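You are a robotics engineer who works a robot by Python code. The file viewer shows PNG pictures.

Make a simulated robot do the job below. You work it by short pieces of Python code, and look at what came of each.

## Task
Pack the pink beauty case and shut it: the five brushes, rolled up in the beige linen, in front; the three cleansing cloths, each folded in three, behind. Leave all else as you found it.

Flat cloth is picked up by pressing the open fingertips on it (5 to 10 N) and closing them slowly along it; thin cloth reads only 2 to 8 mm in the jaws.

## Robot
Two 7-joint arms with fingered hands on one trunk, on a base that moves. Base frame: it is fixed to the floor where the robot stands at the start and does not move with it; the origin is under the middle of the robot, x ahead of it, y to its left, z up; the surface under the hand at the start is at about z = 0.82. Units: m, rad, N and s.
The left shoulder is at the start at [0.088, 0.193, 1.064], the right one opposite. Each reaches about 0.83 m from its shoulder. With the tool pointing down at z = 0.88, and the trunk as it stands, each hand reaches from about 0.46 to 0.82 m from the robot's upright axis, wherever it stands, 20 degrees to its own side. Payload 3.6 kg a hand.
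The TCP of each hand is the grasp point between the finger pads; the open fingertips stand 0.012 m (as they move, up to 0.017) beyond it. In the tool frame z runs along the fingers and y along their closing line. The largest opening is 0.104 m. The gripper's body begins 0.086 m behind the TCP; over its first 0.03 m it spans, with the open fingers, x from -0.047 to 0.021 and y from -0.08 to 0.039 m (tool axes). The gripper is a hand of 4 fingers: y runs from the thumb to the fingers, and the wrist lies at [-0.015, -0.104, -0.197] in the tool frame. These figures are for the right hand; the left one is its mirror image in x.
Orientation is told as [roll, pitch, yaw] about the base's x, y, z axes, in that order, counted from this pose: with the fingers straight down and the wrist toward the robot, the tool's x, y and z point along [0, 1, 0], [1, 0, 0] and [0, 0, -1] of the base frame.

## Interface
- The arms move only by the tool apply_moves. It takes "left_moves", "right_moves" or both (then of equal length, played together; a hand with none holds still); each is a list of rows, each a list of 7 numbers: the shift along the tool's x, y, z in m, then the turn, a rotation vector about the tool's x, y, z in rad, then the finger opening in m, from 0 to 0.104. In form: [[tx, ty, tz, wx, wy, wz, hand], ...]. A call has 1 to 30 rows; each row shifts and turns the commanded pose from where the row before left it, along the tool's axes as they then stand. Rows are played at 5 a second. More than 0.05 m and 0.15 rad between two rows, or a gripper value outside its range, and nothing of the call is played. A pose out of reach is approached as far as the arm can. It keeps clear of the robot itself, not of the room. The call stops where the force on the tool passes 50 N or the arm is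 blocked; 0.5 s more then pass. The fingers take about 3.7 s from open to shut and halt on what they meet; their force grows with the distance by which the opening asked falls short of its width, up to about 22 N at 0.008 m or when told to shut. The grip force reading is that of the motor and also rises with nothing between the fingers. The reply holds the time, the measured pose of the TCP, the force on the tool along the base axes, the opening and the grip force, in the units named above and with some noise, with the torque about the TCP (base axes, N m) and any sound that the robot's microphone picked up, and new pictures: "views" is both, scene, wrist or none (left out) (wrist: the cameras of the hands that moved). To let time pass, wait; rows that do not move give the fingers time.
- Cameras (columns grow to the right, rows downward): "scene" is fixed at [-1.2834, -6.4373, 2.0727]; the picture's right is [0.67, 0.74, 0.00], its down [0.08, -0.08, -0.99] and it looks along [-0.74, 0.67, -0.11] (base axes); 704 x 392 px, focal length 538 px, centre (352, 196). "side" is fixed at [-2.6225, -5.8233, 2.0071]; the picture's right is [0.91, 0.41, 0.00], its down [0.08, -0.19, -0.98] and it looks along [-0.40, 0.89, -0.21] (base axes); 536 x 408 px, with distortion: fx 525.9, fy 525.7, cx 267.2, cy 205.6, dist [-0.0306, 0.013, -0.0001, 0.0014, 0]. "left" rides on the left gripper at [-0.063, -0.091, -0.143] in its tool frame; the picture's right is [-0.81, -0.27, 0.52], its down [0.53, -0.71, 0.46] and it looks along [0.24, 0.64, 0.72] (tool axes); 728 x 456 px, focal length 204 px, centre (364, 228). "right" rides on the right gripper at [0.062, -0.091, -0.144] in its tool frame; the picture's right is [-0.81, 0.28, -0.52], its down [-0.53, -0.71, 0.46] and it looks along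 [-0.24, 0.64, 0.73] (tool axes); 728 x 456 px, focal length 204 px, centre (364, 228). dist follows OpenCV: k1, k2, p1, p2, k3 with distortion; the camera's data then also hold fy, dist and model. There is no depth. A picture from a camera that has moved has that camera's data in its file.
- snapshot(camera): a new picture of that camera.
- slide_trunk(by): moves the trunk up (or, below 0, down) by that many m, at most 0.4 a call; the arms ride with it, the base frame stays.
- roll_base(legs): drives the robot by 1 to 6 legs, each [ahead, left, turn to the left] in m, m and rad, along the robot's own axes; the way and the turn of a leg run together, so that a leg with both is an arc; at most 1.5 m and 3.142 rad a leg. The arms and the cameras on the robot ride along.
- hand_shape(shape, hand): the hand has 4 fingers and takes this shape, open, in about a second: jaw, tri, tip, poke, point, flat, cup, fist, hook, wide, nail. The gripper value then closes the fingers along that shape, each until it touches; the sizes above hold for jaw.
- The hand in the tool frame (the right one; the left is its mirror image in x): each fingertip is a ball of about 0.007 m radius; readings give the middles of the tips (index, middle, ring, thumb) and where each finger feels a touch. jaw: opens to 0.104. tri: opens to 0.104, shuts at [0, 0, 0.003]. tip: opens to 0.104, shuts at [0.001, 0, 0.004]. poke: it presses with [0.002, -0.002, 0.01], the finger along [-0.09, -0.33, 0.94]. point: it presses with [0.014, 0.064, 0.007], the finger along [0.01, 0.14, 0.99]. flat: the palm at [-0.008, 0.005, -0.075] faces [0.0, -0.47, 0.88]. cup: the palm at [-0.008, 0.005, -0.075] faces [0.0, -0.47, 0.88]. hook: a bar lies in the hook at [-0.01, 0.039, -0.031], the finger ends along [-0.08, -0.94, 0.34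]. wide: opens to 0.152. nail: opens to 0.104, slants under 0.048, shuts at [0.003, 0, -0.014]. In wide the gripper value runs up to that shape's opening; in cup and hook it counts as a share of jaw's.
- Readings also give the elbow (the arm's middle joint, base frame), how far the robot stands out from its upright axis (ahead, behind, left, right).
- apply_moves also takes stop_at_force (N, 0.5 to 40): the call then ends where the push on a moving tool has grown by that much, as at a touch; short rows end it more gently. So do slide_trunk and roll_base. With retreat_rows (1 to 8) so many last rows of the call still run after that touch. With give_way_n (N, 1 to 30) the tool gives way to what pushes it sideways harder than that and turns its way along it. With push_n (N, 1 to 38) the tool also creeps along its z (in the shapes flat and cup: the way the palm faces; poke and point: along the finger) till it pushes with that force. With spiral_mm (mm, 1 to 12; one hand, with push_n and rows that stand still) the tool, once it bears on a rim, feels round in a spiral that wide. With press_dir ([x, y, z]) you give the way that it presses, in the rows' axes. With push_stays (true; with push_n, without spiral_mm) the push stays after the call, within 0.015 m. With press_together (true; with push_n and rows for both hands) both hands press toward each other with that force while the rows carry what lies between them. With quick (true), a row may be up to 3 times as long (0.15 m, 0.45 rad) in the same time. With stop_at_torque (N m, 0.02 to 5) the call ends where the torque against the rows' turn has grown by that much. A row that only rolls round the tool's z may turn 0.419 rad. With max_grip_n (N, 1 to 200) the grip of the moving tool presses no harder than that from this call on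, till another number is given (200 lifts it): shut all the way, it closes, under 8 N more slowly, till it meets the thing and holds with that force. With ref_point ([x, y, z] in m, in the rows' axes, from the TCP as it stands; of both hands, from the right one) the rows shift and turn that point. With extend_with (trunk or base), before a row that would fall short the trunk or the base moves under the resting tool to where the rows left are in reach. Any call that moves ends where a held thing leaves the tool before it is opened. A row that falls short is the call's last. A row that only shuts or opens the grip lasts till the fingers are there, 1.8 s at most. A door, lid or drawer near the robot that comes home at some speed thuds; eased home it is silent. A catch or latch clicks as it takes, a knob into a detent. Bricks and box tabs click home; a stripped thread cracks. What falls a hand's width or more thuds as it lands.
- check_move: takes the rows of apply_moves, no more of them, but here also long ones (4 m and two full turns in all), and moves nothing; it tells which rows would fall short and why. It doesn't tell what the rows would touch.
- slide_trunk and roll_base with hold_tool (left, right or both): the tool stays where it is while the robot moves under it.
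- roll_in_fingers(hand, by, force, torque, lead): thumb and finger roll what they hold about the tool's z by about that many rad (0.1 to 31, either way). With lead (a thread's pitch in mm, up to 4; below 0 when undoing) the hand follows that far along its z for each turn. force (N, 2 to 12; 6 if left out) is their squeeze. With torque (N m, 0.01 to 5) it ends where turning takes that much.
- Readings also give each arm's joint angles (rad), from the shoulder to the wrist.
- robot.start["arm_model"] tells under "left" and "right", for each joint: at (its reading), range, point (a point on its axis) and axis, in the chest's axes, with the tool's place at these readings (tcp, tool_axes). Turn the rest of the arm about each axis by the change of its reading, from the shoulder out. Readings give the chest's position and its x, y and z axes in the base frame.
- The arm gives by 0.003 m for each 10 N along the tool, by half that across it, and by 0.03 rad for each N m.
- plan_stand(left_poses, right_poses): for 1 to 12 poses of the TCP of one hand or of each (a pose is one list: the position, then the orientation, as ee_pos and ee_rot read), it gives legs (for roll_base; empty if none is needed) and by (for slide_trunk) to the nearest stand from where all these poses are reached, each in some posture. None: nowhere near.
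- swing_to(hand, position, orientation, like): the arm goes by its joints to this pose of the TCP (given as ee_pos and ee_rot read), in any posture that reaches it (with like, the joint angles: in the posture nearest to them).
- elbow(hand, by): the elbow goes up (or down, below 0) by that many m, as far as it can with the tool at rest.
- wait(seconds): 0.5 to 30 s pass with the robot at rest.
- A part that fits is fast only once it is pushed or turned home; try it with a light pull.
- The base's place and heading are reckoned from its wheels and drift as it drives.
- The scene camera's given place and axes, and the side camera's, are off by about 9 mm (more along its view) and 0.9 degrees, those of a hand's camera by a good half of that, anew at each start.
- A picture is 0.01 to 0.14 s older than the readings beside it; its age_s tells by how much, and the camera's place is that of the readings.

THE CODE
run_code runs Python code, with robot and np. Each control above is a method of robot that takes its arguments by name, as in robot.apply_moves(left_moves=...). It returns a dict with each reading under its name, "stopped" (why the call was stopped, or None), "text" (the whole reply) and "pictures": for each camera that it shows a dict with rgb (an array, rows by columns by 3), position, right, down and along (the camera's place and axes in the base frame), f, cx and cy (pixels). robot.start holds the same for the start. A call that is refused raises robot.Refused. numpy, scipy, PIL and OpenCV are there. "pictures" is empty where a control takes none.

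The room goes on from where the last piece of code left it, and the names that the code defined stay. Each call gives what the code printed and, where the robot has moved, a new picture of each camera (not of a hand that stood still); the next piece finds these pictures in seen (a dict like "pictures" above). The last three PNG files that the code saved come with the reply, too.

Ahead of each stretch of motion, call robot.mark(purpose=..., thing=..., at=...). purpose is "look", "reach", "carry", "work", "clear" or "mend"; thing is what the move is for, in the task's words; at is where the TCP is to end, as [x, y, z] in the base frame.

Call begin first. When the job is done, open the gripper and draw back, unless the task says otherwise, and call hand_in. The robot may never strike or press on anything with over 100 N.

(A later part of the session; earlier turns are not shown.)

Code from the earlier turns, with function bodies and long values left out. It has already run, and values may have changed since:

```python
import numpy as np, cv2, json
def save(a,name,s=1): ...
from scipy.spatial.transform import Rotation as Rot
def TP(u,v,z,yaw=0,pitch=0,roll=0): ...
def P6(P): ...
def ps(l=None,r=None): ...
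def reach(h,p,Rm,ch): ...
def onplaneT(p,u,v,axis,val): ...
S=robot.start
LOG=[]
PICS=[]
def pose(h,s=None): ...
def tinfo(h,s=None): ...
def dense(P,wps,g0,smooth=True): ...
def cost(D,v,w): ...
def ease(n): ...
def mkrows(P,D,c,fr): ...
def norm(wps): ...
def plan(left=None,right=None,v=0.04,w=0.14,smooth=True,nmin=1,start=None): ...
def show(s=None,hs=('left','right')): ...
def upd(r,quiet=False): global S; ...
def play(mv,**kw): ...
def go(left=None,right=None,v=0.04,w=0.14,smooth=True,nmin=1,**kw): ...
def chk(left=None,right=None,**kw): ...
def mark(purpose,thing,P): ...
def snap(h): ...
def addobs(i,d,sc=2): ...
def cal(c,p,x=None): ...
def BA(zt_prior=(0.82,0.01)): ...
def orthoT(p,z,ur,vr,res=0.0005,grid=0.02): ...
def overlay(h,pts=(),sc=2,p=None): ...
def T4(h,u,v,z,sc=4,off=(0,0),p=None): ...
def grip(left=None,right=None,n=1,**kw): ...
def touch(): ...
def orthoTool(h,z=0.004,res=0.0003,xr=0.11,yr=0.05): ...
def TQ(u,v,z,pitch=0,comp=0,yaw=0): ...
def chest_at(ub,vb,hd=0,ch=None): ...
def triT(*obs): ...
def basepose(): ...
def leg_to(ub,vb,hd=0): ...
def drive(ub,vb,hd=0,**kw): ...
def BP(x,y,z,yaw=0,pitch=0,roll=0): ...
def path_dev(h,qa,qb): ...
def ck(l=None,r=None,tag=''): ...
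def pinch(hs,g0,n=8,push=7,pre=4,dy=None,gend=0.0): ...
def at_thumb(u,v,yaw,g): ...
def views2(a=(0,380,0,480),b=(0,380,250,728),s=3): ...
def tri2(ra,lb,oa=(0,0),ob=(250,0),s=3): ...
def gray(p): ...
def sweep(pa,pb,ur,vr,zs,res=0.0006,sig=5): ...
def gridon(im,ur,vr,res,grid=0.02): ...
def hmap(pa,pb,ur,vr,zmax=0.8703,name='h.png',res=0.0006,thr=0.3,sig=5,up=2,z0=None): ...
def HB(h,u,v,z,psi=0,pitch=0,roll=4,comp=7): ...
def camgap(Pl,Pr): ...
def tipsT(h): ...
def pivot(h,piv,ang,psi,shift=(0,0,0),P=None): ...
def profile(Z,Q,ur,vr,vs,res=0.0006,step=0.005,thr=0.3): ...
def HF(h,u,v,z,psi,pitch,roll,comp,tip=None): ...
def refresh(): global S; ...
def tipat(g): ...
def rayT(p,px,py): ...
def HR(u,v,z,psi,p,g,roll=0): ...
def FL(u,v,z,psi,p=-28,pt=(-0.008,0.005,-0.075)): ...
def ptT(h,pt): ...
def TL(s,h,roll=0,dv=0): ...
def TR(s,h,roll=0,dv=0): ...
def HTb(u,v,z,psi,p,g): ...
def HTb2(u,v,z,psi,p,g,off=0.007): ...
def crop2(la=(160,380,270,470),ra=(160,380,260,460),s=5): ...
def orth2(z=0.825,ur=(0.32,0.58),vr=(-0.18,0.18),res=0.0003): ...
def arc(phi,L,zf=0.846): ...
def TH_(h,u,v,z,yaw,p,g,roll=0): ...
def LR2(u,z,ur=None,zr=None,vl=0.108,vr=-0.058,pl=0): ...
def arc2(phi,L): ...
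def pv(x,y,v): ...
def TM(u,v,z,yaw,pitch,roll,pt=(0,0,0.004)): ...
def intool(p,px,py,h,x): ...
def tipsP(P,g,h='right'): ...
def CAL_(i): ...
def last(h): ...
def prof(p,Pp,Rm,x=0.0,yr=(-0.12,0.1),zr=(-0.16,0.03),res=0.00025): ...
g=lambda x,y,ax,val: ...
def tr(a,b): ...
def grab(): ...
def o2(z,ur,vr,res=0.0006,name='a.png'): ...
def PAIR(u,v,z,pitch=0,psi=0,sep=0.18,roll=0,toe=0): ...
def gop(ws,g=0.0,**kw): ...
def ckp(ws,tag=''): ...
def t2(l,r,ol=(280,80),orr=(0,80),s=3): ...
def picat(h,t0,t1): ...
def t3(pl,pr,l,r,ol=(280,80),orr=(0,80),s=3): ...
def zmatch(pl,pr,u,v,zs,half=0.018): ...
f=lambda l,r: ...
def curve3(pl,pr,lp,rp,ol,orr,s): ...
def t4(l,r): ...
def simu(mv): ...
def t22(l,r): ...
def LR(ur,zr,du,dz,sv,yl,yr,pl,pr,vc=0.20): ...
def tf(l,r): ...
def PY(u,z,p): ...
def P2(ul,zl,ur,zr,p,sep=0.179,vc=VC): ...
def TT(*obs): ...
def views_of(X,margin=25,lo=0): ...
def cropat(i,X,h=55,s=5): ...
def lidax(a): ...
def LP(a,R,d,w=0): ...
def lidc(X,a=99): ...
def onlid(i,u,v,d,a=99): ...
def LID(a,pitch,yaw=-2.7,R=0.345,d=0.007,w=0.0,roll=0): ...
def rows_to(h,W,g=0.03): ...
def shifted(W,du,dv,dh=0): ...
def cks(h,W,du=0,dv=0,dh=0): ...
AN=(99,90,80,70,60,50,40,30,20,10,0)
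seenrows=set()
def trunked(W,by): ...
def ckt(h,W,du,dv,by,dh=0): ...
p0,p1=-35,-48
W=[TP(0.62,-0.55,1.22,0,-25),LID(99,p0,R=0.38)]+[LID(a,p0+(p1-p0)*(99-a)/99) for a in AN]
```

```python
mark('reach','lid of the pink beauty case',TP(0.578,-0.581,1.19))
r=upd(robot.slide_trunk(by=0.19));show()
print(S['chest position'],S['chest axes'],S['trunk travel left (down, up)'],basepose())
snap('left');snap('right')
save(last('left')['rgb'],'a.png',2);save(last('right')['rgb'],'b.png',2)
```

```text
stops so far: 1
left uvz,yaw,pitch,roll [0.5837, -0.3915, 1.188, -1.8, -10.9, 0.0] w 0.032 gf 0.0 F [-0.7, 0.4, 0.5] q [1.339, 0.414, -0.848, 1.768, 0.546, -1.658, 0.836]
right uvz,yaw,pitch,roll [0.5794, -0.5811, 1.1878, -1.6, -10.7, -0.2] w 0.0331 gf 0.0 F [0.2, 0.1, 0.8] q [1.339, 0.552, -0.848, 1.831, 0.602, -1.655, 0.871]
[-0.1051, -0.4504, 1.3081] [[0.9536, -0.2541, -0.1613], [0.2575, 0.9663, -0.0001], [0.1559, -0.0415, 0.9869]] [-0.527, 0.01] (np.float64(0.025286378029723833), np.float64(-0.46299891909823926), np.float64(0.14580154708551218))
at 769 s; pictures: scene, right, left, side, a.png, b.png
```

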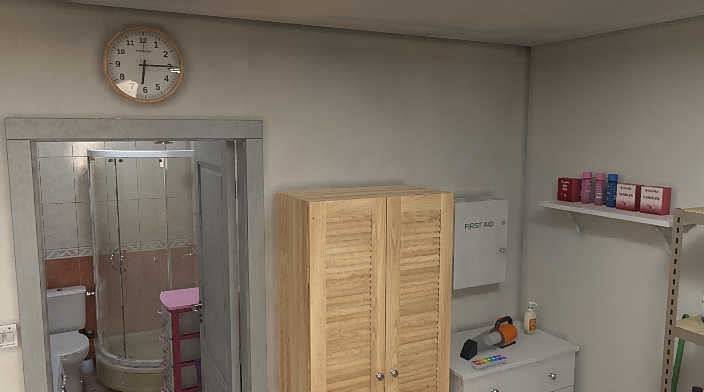

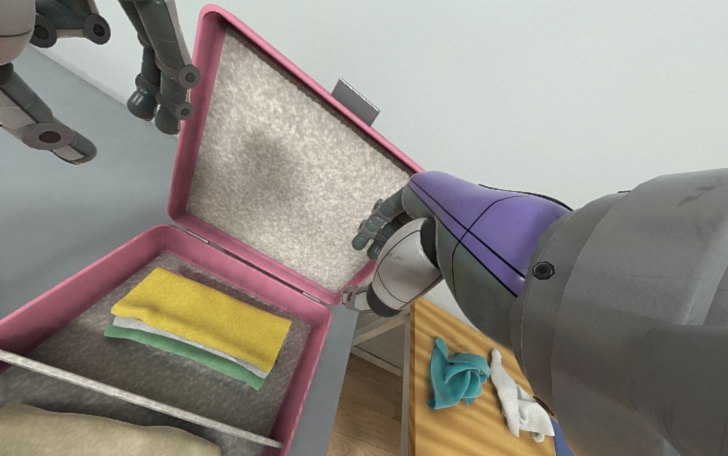

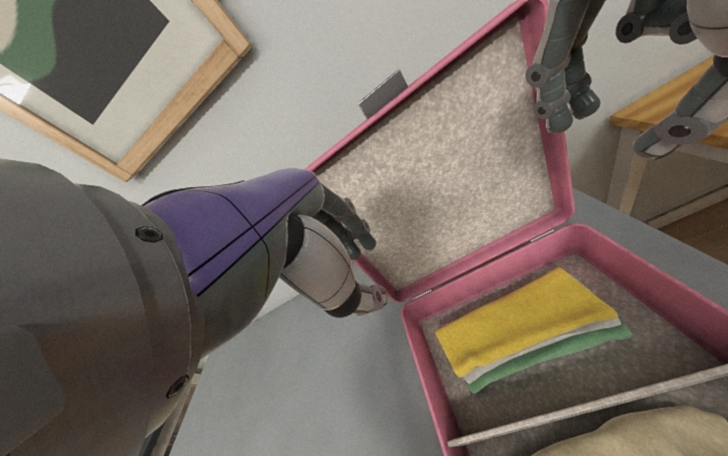

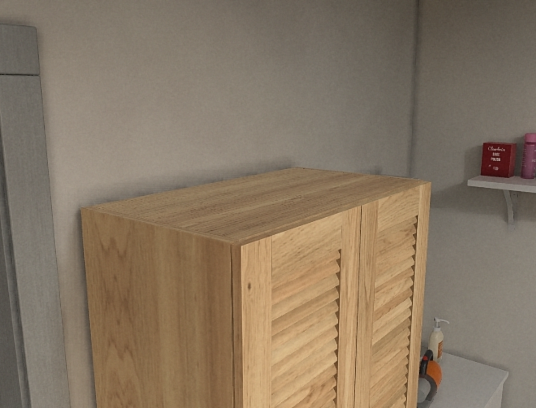

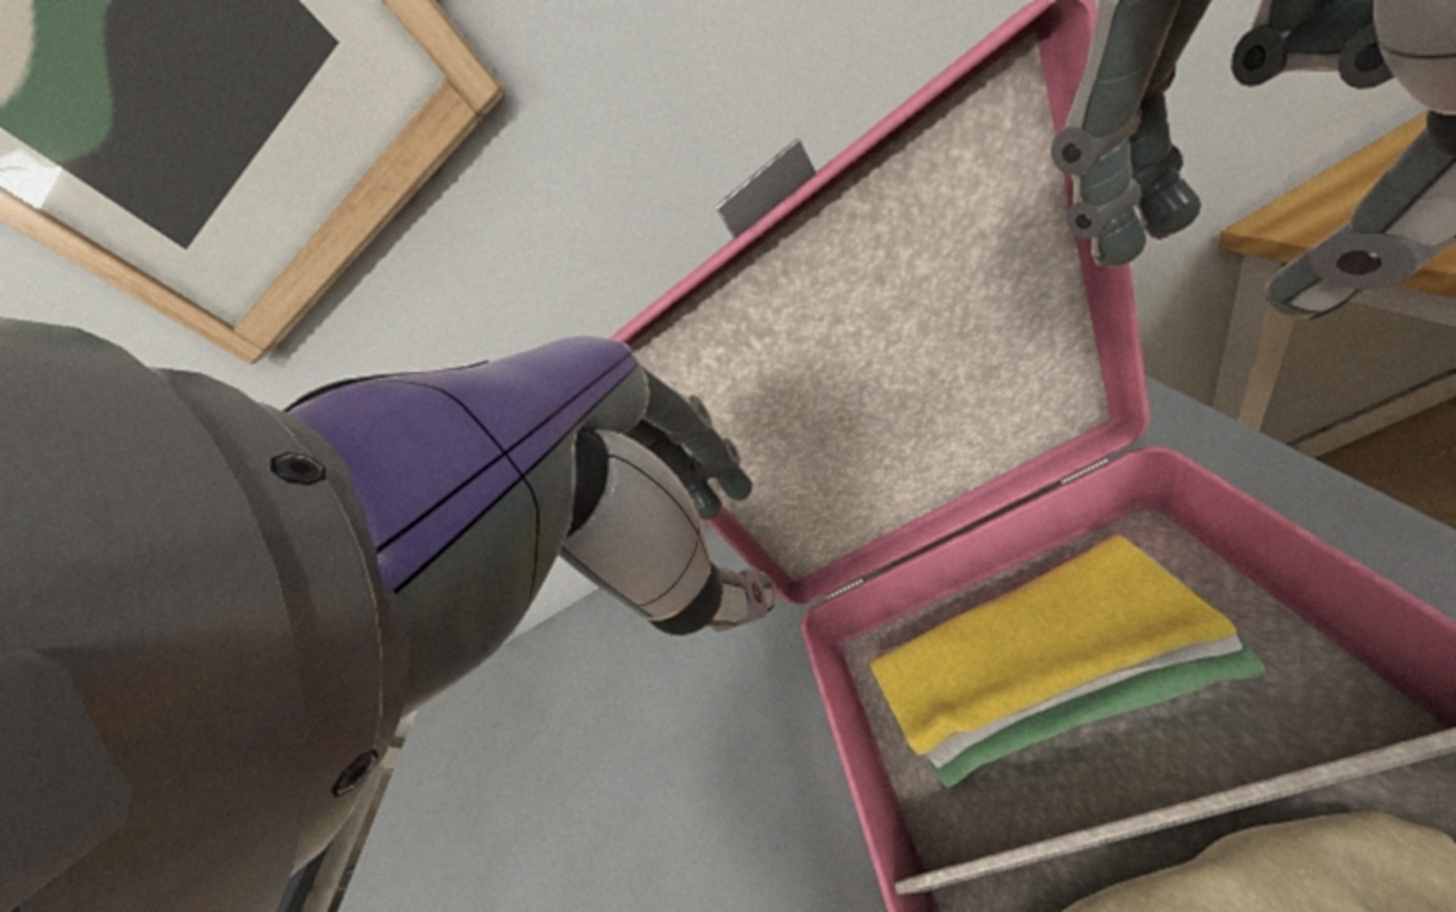

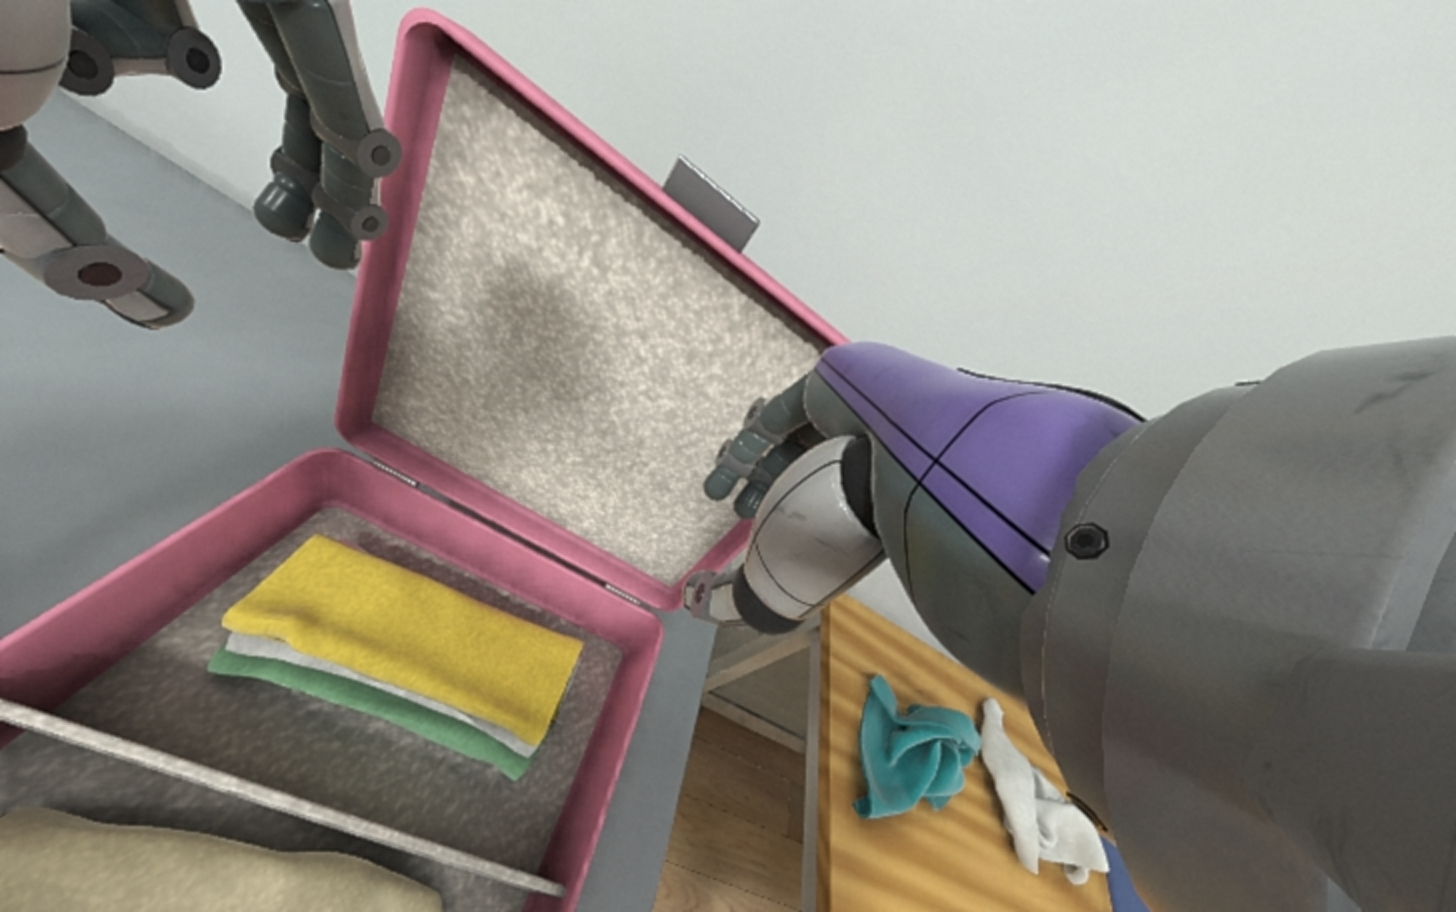

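```python
n=len(PICS);il,ir=n-2,n-1;print(PICS[il][0],PICS[ir][0])
a=TT((il,800,140),(ir,759,222),(352,940,67.5));b=TT((il,718,208),(ir,680,156));print(a,lidc(a[0]),b,lidc(b[0]))
a=TT((il,800,140),(ir,759,222));print(a,lidc(a[0]))
print('hinge',TT((il,863,580),(ir,415,485),(368,448,333)),TT((il,1062,483),(ir,607,585),(367,1035,321)))
LS=TP(0.47,-0.10,1.15,-50,-25)
p0,p1=-35,-50
W=[TP(0.65,-0.53,1.275,-2.7,-27),LID(99,p0,R=0.385)]+[LID(a,p0+(p1-p0)*(99-a)/99) for a in AN]
Lw=[TP(0.53,-0.25,1.18,-25,-18)]+[LS]*(len(W)-1)
t=robot.check_move(left_moves=rows_to('left',Lw),right_moves=rows_to('right',W))['text'];print(t)
```

```text
left right
([0.7462, -0.5294, 1.26], [0.0017, 0.0013, 0.001]) [ 0.3529  0.0034 -0.0282] ([0.7493, -0.4719, 1.2598], [0.0013, 0.0013]) [0.3527 0.0038 0.0294]
([0.7478, -0.5292, 1.2595], [0.0014, 0.0014]) [ 0.3526  0.0051 -0.0279]
hinge ([0.693, -0.3975, 0.9132], [0.0016, 0.0019, 0.0008]) ([0.6848, -0.598, 0.9122], [0.0008, 0.0011, 0.0003])
every row is in reach
left fingertips at the last pose, as now bent (base frame): [[0.428, -0.244, 1.159], [0.445, -0.236, 1.159], [0.437, -0.182, 1.2], [0.418, -0.2, 1.14]]
right fingertips at the last pose, as now bent (base frame): [[0.227, -0.552, 0.936], [0.222, -0.569, 0.936], [0.154, -0.564, 0.951], [0.194, -0.551, 0.899]]
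at 769 s; pictures: scene, side
```

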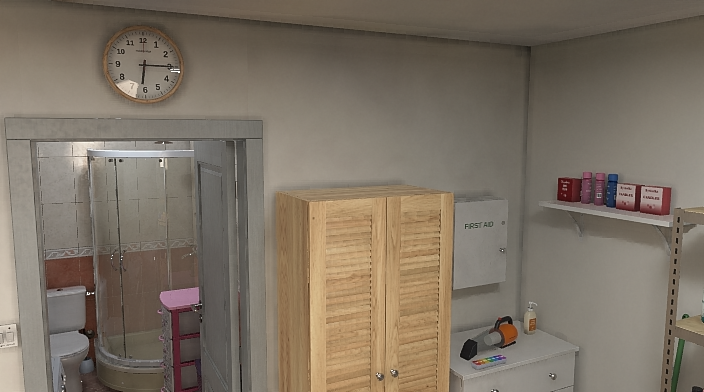

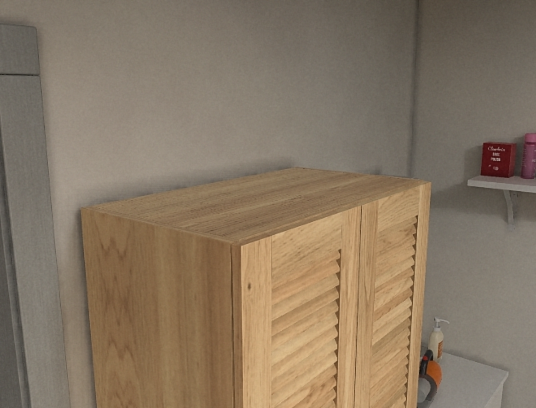

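```python
for p0,p1 in ((-5,-75),(-15,-70),(-20,-62),(-25,-58)):
    W=[TP(0.65,-0.53,1.275,-2.7,p0),LID(99,p0,R=0.385,d=0.003)]+[LID(a,p0+(p1-p0)*(99-a)/99,d=0.003) for a in AN]
    t=robot.check_move(left_moves=rows_to('left',Lw),right_moves=rows_to('right',W))['text'];print(p0,p1,t.split('\n')[0][:260])
```

```text
-5 -75 right hand would fall short: row 2, 3 (row 2: the arm is stretched; short by 0.032 m and 0.0 rad; another posture of the arm reaches the last pose; with extend_with the robot looks for a place from which the rows are in reach)
-15 -70 every row is in reach
-20 -62 every row is in reach
-25 -58 every row is in reach
at 769 s; pictures: scene, side
```

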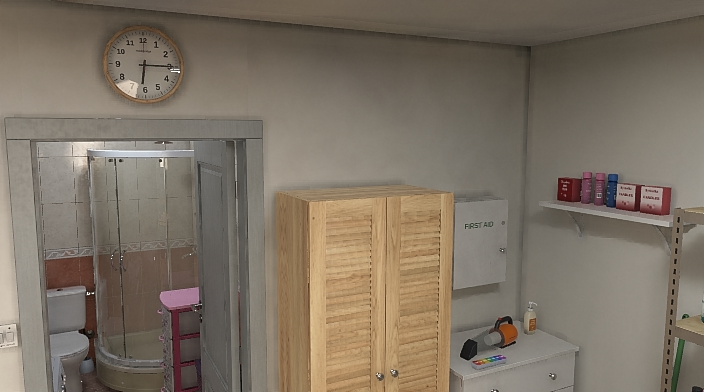

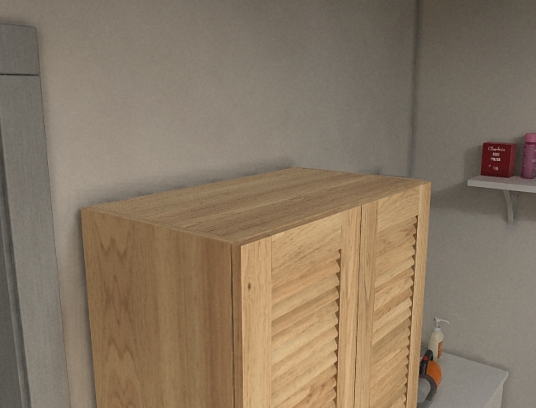

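```python
p0,p1=-17,-68
G0=LID(99,p0,R=0.3455,d=0.003)
Rw=[(TP(0.655,-0.535,1.275,-2.7,-14),0.032),(LID(99,p0,R=0.383,d=0.0),0.03),(LID(99,p0,R=0.366,d=0.002),0.028)]
Lw2=[(TP(0.53,-0.25,1.18,-25,-18),0.04),(TP(0.47,-0.12,1.15,-50,-25),0.05)]
mv=plan(Lw2,Rw,v=0.035);print(simu(mv));print(robot.check_move(**mv)['text'].split('\n')[0])
mark('reach','lid of the pink beauty case',G0)
r=play(mv,views='wrist');show();touch()
snap('left');snap('right')
save(last('left')['rgb'],'a.png',2);save(last('right')['rgb'],'b.png',2)
```

```text
[(0.198, 0.079), (0.218, 0.112), (0.245, 0.158), (0.275, 0.206), (0.307, 0.254), (0.339, 0.303), (0.375, 0.353), (0.412, 0.404), (0.451, 0.455), (0.478, 0.489), (0.488, 0.502)]
every row is in reach
   left joints allow a turn about the tool's z of: [2.443, -4.014] | right joints allow a turn about the tool's z of: [0.349, -0.698] | stops so far: 1
left uvz,yaw,pitch,roll [0.4694, -0.1205, 1.1528, -50.1, -24.9, 0.1] w 0.0484 gf 0.1 F [-0.6, 0.4, 0.4] q [0.41, 1.304, -0.051, 1.681, 2.115, -1.021, -0.899]
right uvz,yaw,pitch,roll [0.7467, -0.5026, 1.276, -2.7, -17.2, 0.0] w 0.0269 gf 0.1 F [0.5, 0.1, 0.4] q [1.754, 0.003, -0.885, 0.682, 0.492, -1.201, 0.595]
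left touch None tips [[-0.0085, 0.0324, 0.0044], [0.009, 0.0324, 0.004], [0.0251, -0.0076, -0.0546], [0.0001, -0.0327, 0.0029]]
right touch None tips [[0.0086, 0.0206, 0.0043], [-0.009, 0.0214, 0.0041], [-0.025, -0.0064, -0.055], [-0.0006, -0.0218, 0.003]]
at 771 s; pictures: scene, right, left, side, a.png, b.png
```

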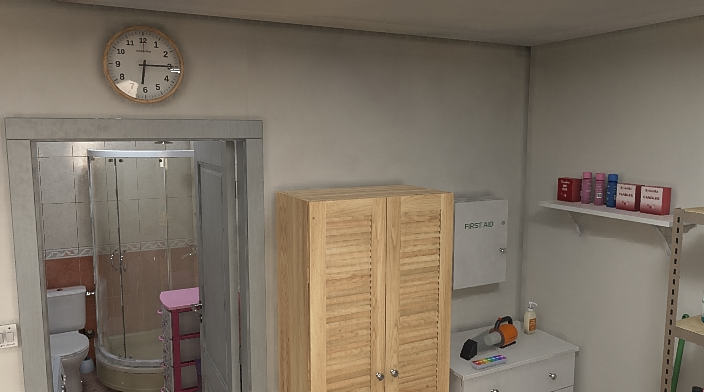

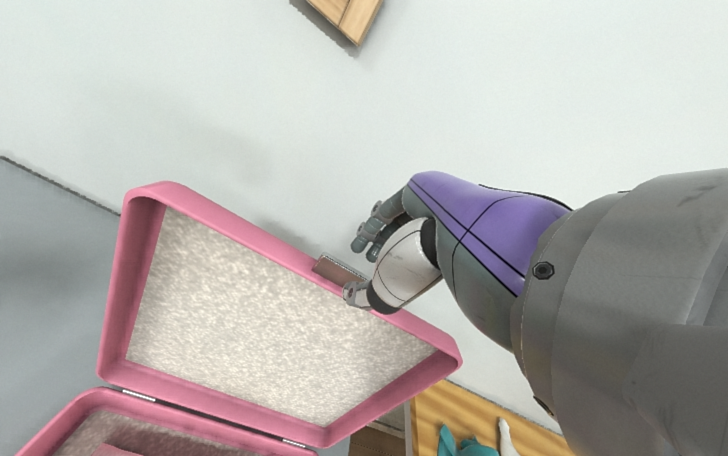

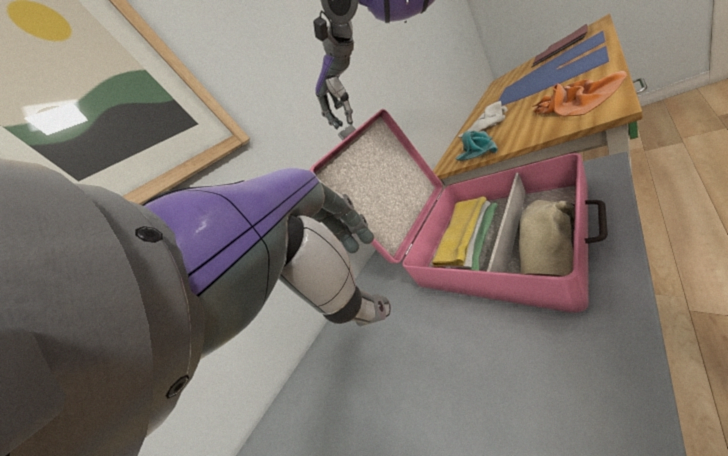

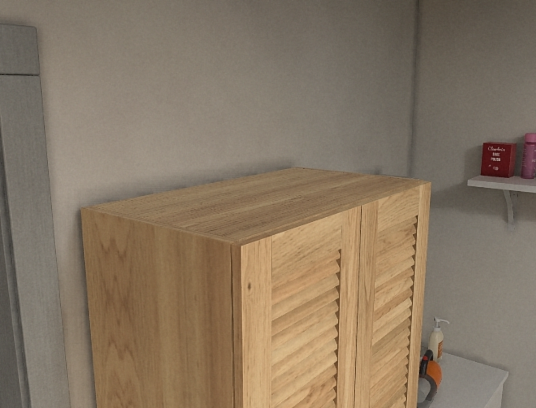

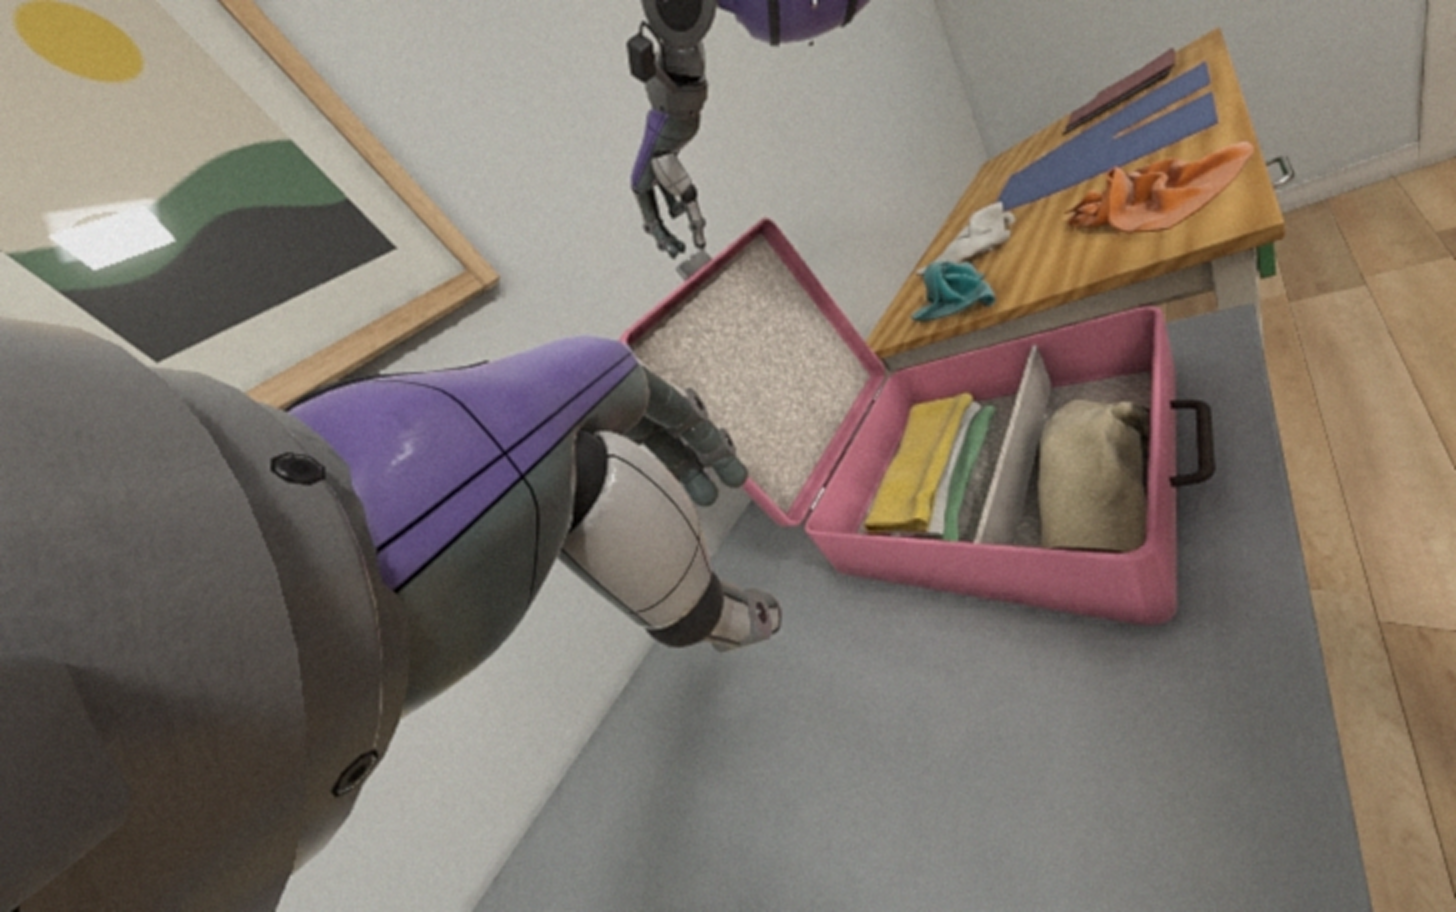

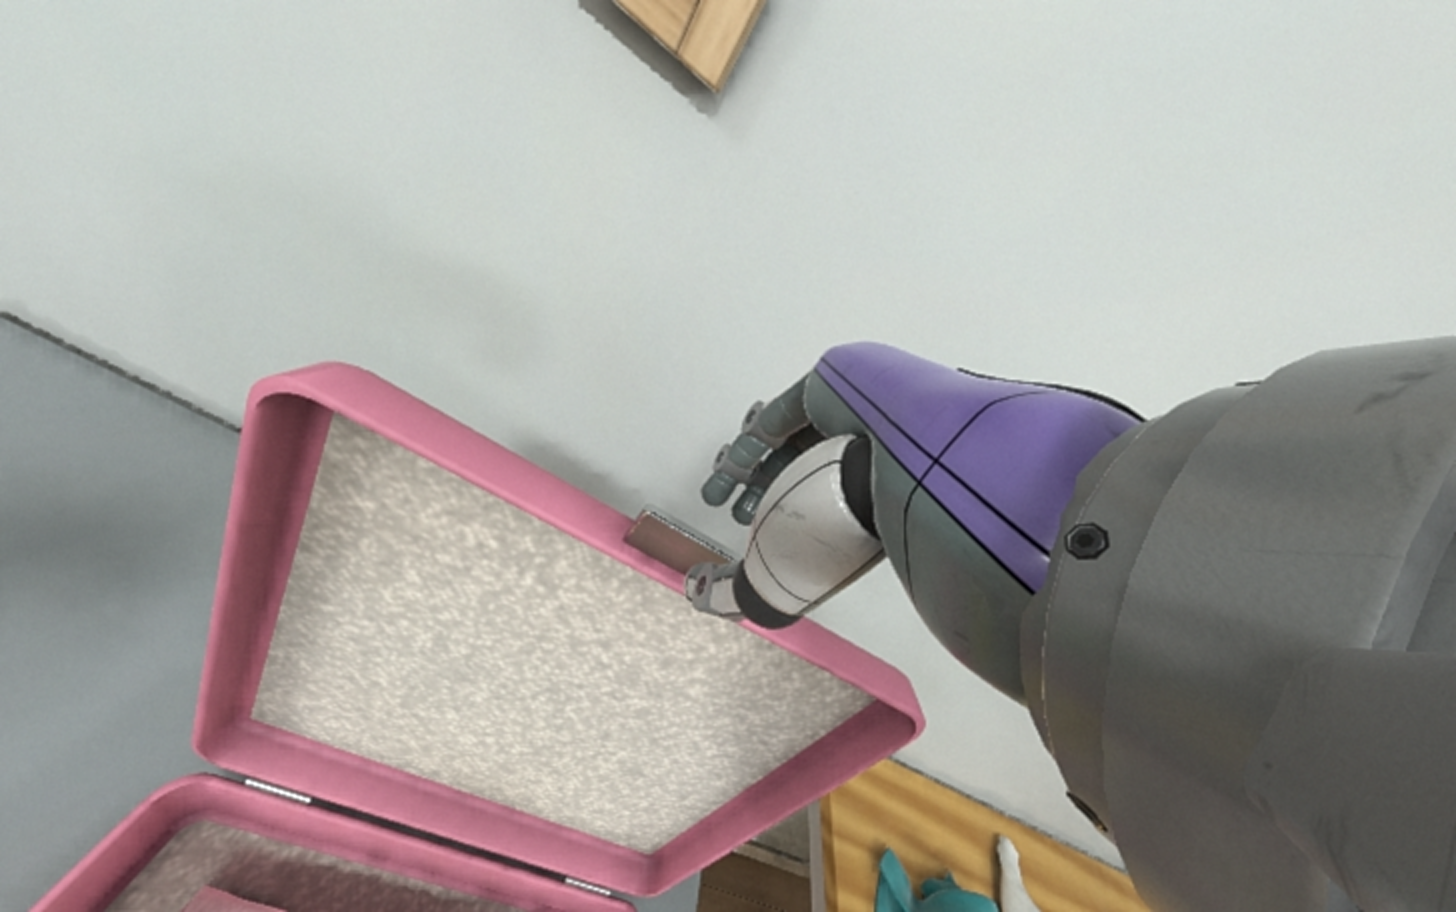

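```python
n=len(PICS);jl,jr=n-2,n-1
a=TT((jr,645,511),(ir,680,156),(il,718,208));print(a,lidc(a[0]))
print('base',onlid(jr,626/2,541/2,0.003),onlid(jr,626/2,541/2,0.008))
a=TT((jr,335,363),(1*ir,420,10));print('corner back',a,lidc(a[0]))
save(CAL_(jl)['rgb'][140:320,400:620],'a.png',6)
save(CAL_(jr)['rgb'][220:330,290:410],'b.png',8)
print(tipsT('right'),[lidc(x) for x in tipsT('right')])
```

```text
([0.7518, -0.472, 1.2594], [0.0006, 0.0013, 0.0014]) [0.3527 0.0064 0.0294]
base [0.3363 0.003  0.0284] [0.3321 0.008  0.0275]
corner back ([0.7691, -0.3235, 1.2316], [0.0081, 0.0081]) [0.3269 0.0209 0.1786]
[[ 0.7681 -0.495   1.278 ]
 [ 0.7679 -0.5126  1.2784]
 [ 0.7232 -0.5265  1.3267]
 [ 0.7268 -0.5023  1.2667]] [array([0.3738, 0.0206, 0.0072]), array([ 0.3743,  0.0212, -0.0104]), array([ 0.4151, -0.0298, -0.0264]), array([ 0.3563, -0.018 , -0.002 ])]
at 771 s; pictures: a.png, b.png
```

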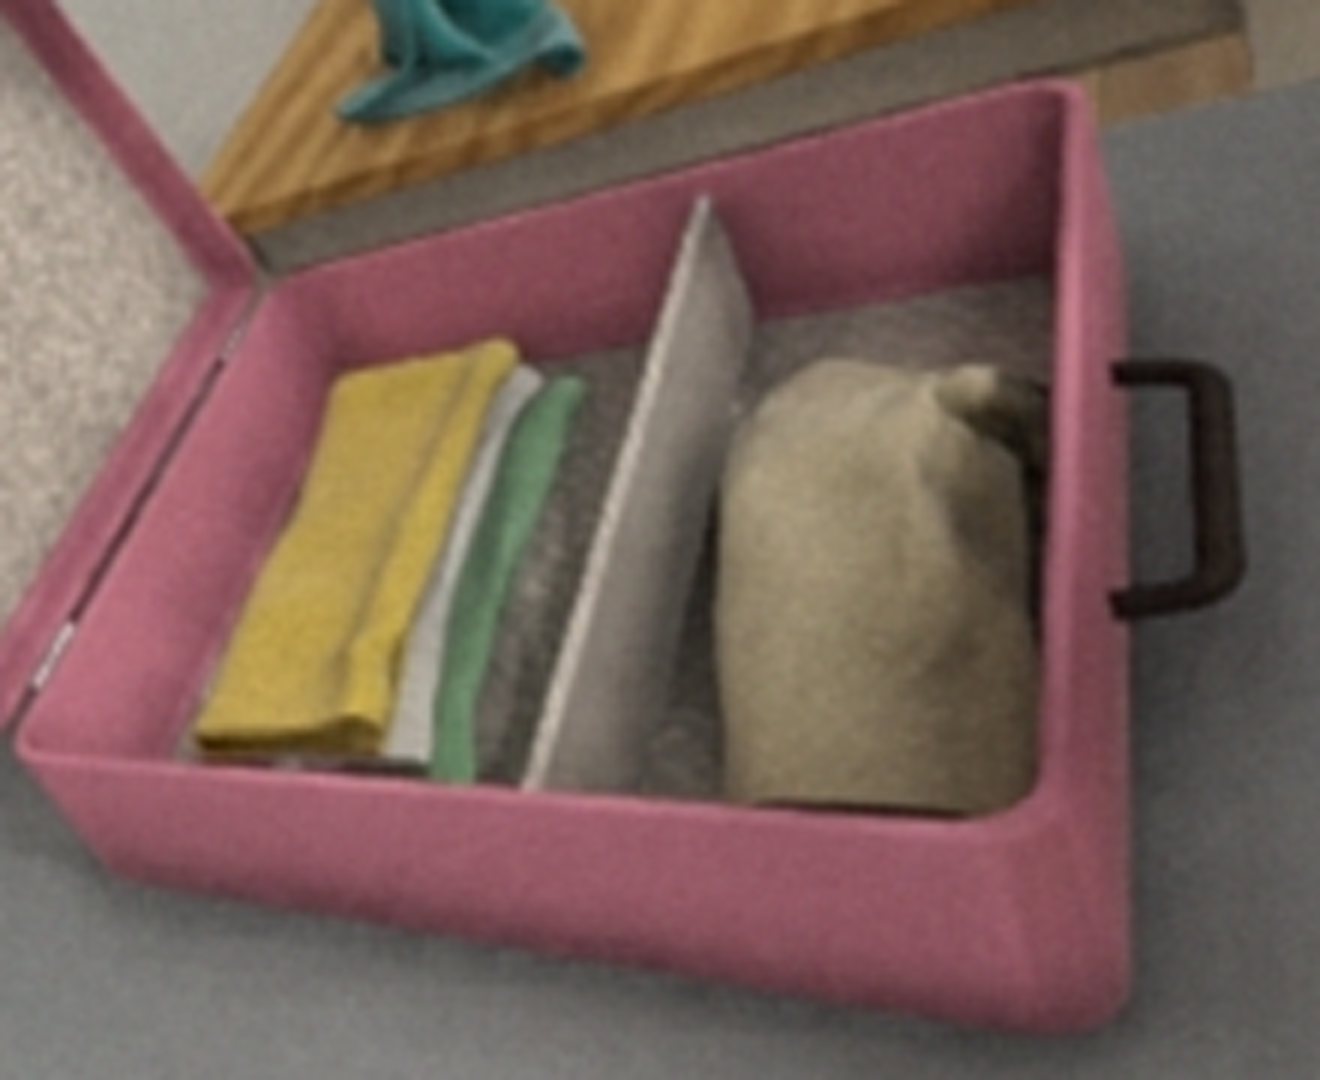

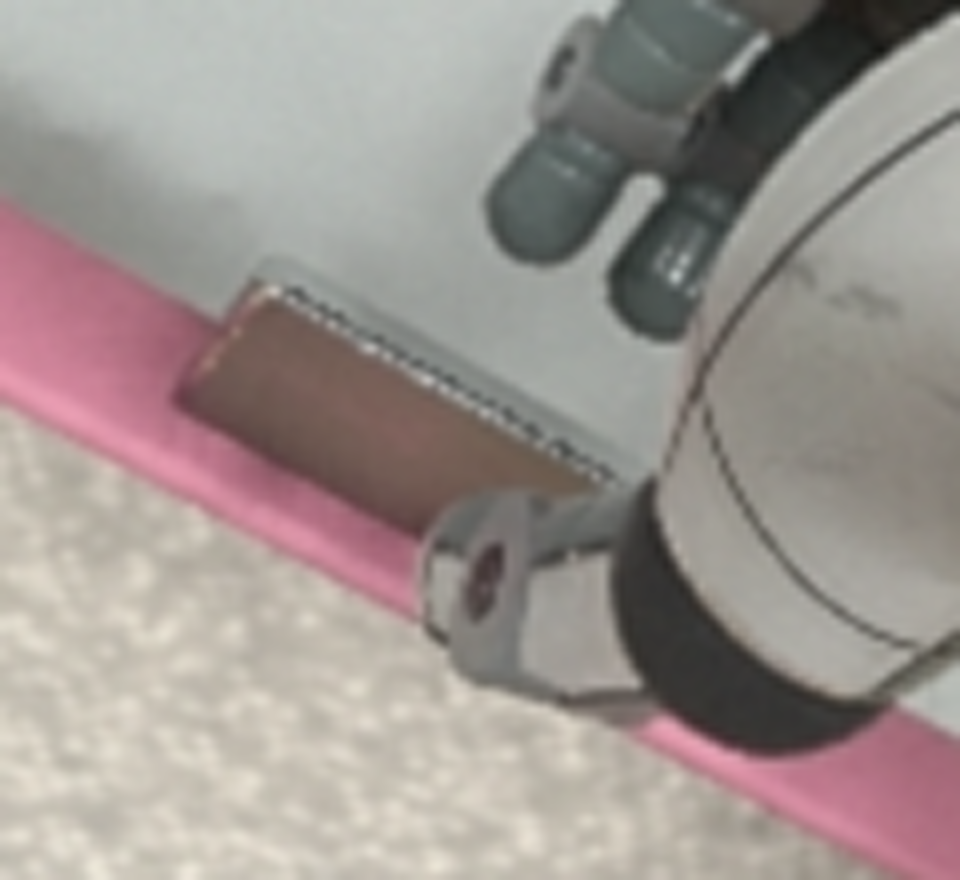

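```python
G0=LID(99,p0,R=0.347,d=0.0088)
mark('reach','lid of the pink beauty case',G0)
r=go(right=[(G0,0.020)],v=0.012,nmin=3);show(hs=('right',));touch()
r=grip(right=0.0,n=1,max_grip_n=7,views='wrist');show(hs=('right',));touch()
print([lidc(x) for x in tipsT('right')])
snap('left');snap('right')
save(last('right')['rgb'][200:330,290:420],'b.png',8)
save(last('left')['rgb'][80:170,300:390],'a.png',8)
```

```text
right_touch: [-, [-0.0086, 0.0101, -0.0001], -, [0.0014, -0.0122, 0.0086]] | right joints allow a turn about the tool's z of: [0.349, -0.524] | stops so far: 1
right uvz,yaw,pitch,roll [0.7522, -0.5019, 1.253, -2.7, -17.1, -0.1] w 0.0199 gf 0.1 F [0.4, 0.0, 0.9] q [1.717, -0.002, -0.89, 0.668, 0.473, -1.159, 0.604]
left touch None tips [[-0.0085, 0.0324, 0.0044], [0.009, 0.0324, 0.004], [0.0251, -0.0076, -0.0546], [0.0001, -0.0327, 0.0029]]
right touch [None, [-0.0086, 0.0101, -0.0001], None, [0.0014, -0.0122, 0.0086]] tips [[0.0082, 0.0153, 0.0034], [-0.0095, 0.0147, 0.0024], [-0.0251, -0.007, -0.0568], [0.0017, -0.0133, 0.0021]]
   right_touch: [[0.0084, 0.0105, 0.0018], [-0.008, 0.0106, 0.002], -, [-0.0068, -0.01, 0.0111]] | right joints allow a turn about the tool's z of: [0.349, -0.524] | stops so far: 1
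right uvz,yaw,pitch,roll [0.752, -0.5016, 1.2532, -2.8, -17.0, -0.0] w 0.0094 gf 7.0 F [0.7, -0.1, 0.5] q [1.721, -0.003, -0.89, 0.663, 0.475, -1.161, 0.604]
left touch None tips [[-0.0085, 0.0324, 0.0044], [0.009, 0.0324, 0.004], [0.0251, -0.0076, -0.0546], [0.0001, -0.0327, 0.0029]]
right touch [[0.0084, 0.0105, 0.0018], [-0.008, 0.0106, 0.002], None, [-0.0068, -0.01, 0.0111]] tips [[0.0089, 0.015, 0.0042], [-0.0082, 0.0162, 0.004], [-0.0245, -0.007, -0.0595], [0.0002, -0.0093, 0.0027]]
[array([0.3497, 0.0243, 0.0087]), array([ 0.3504,  0.0253, -0.0084]), array([ 0.3972, -0.0234, -0.0246]), array([0.3404, 0.0018, 0.0001])]
at 774 s; pictures: scene, right, side, b.png, a.png
```

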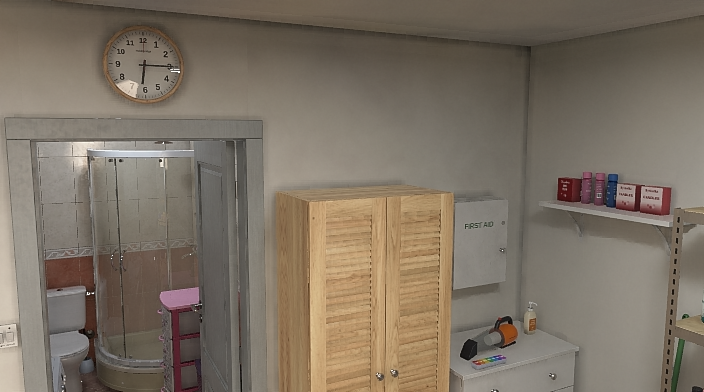

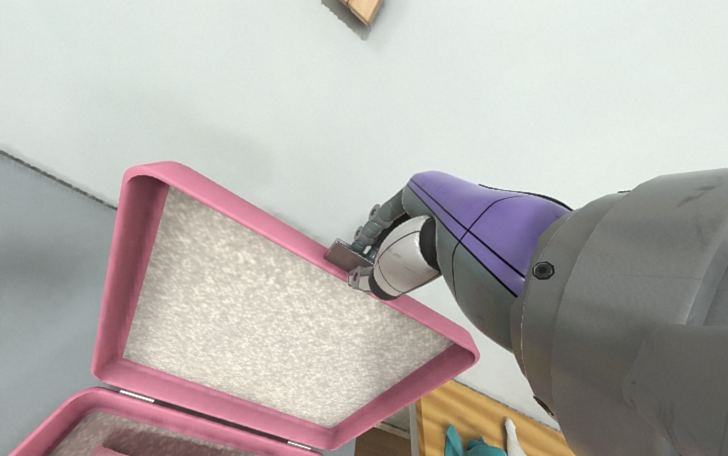

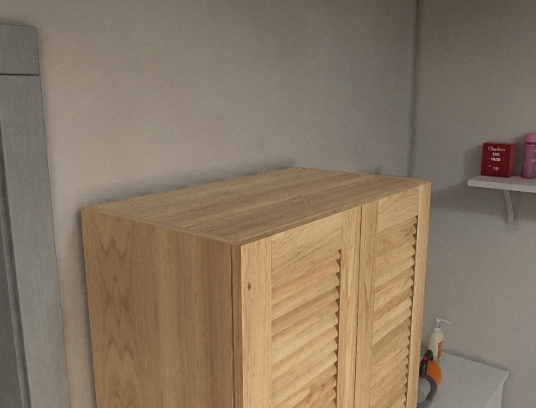

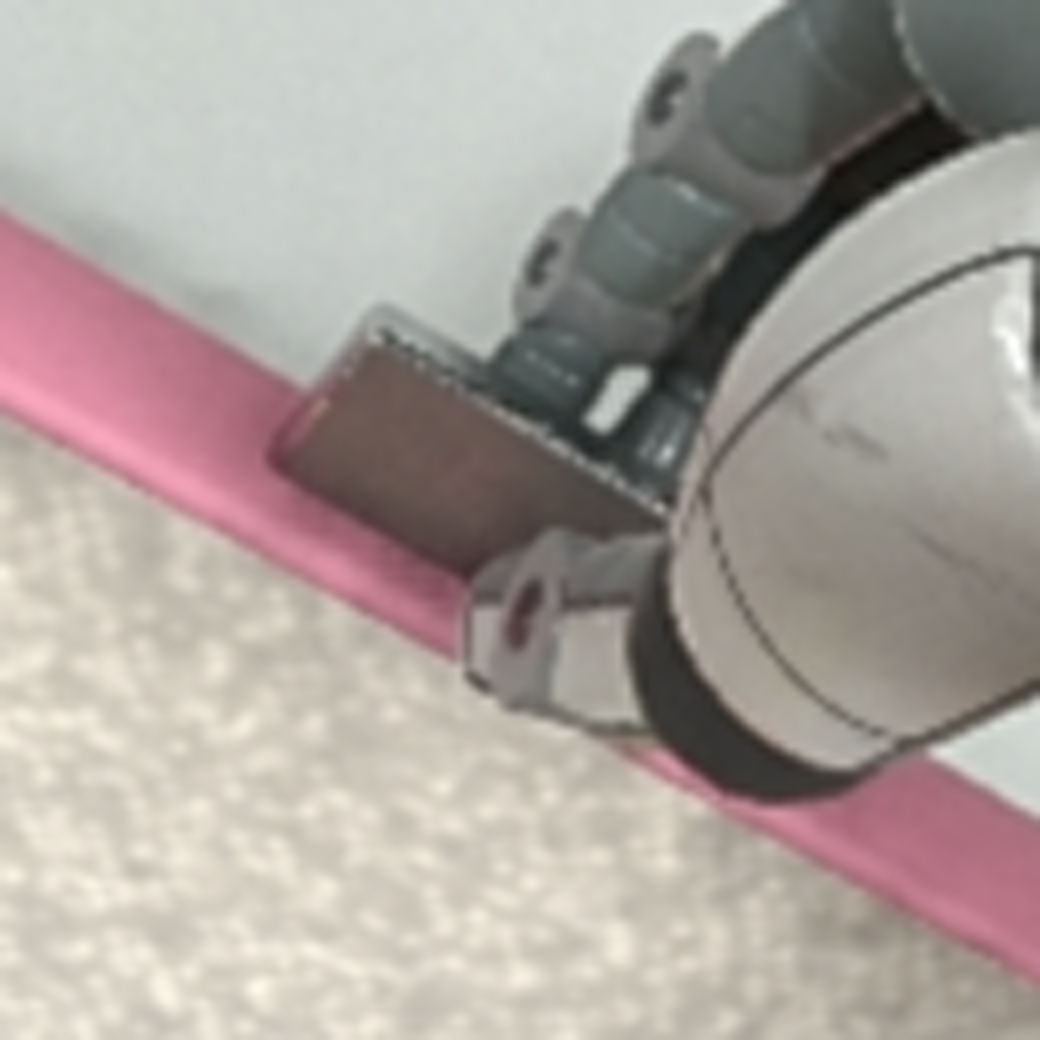

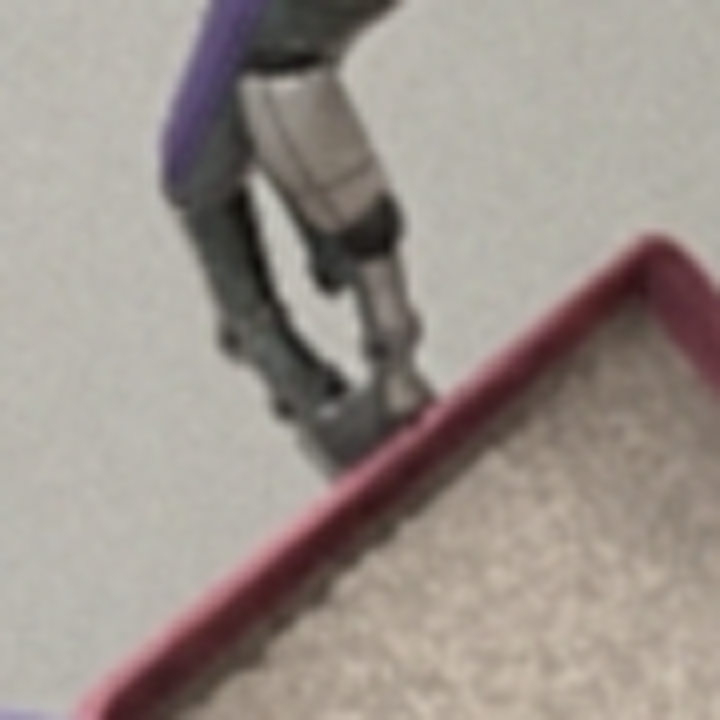

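```python
def LA(a):
    f=(99-a)/99
    return LID(a,p0+(p1-p0)*f,R=0.3465,d=0.0088+0.004*min(1,f*3))
mark('work','lid of the pink beauty case',LA(0))
r=go(right=[(LA(a),0.0) for a in (95,90,85,80,75,70)],v=0.018,views='wrist');show(hs=('right',));touch()
print([lidc(x,70) for x in tipsT('right')])
snap('left')
save(last('left')['rgb'],'a.png',2)
```

```text
right_touch: [[0.0088, 0.0082, 0.003], [-0.0078, 0.0079, 0.0012], -, [0.0002, 0.0, 0.0045]] | right joints allow a turn about the tool's z of: [0.524, -3.84] | stops so far: 1
right uvz,yaw,pitch,roll [0.5819, -0.4923, 1.2421, -2.7, -31.9, 0.3] w 0.0082 gf 7.0 F [1.1, 2.2, -0.6] q [1.393, 0.384, -1.011, 1.937, 0.206, -1.658, 1.073]
left touch None tips [[-0.0085, 0.0324, 0.0044], [0.009, 0.0324, 0.004], [0.0251, -0.0076, -0.0546], [0.0001, -0.0327, 0.0029]]
right touch [[0.0088, 0.0082, 0.003], [-0.0078, 0.0079, 0.0012], None, [0.0002, 0.0, 0.0045]] tips [[0.0093, 0.0128, 0.004], [-0.0086, 0.0145, 0.0024], [-0.0267, -0.0047, -0.067], [0.0001, -0.0052, 0.0023]]
[array([0.3456, 0.0255, 0.0105]), array([ 0.3475,  0.0268, -0.0074]), array([ 0.4113, -0.0062, -0.0258]), array([0.3436, 0.0075, 0.0013])]
at 777 s; pictures: scene, right, side, a.png
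```

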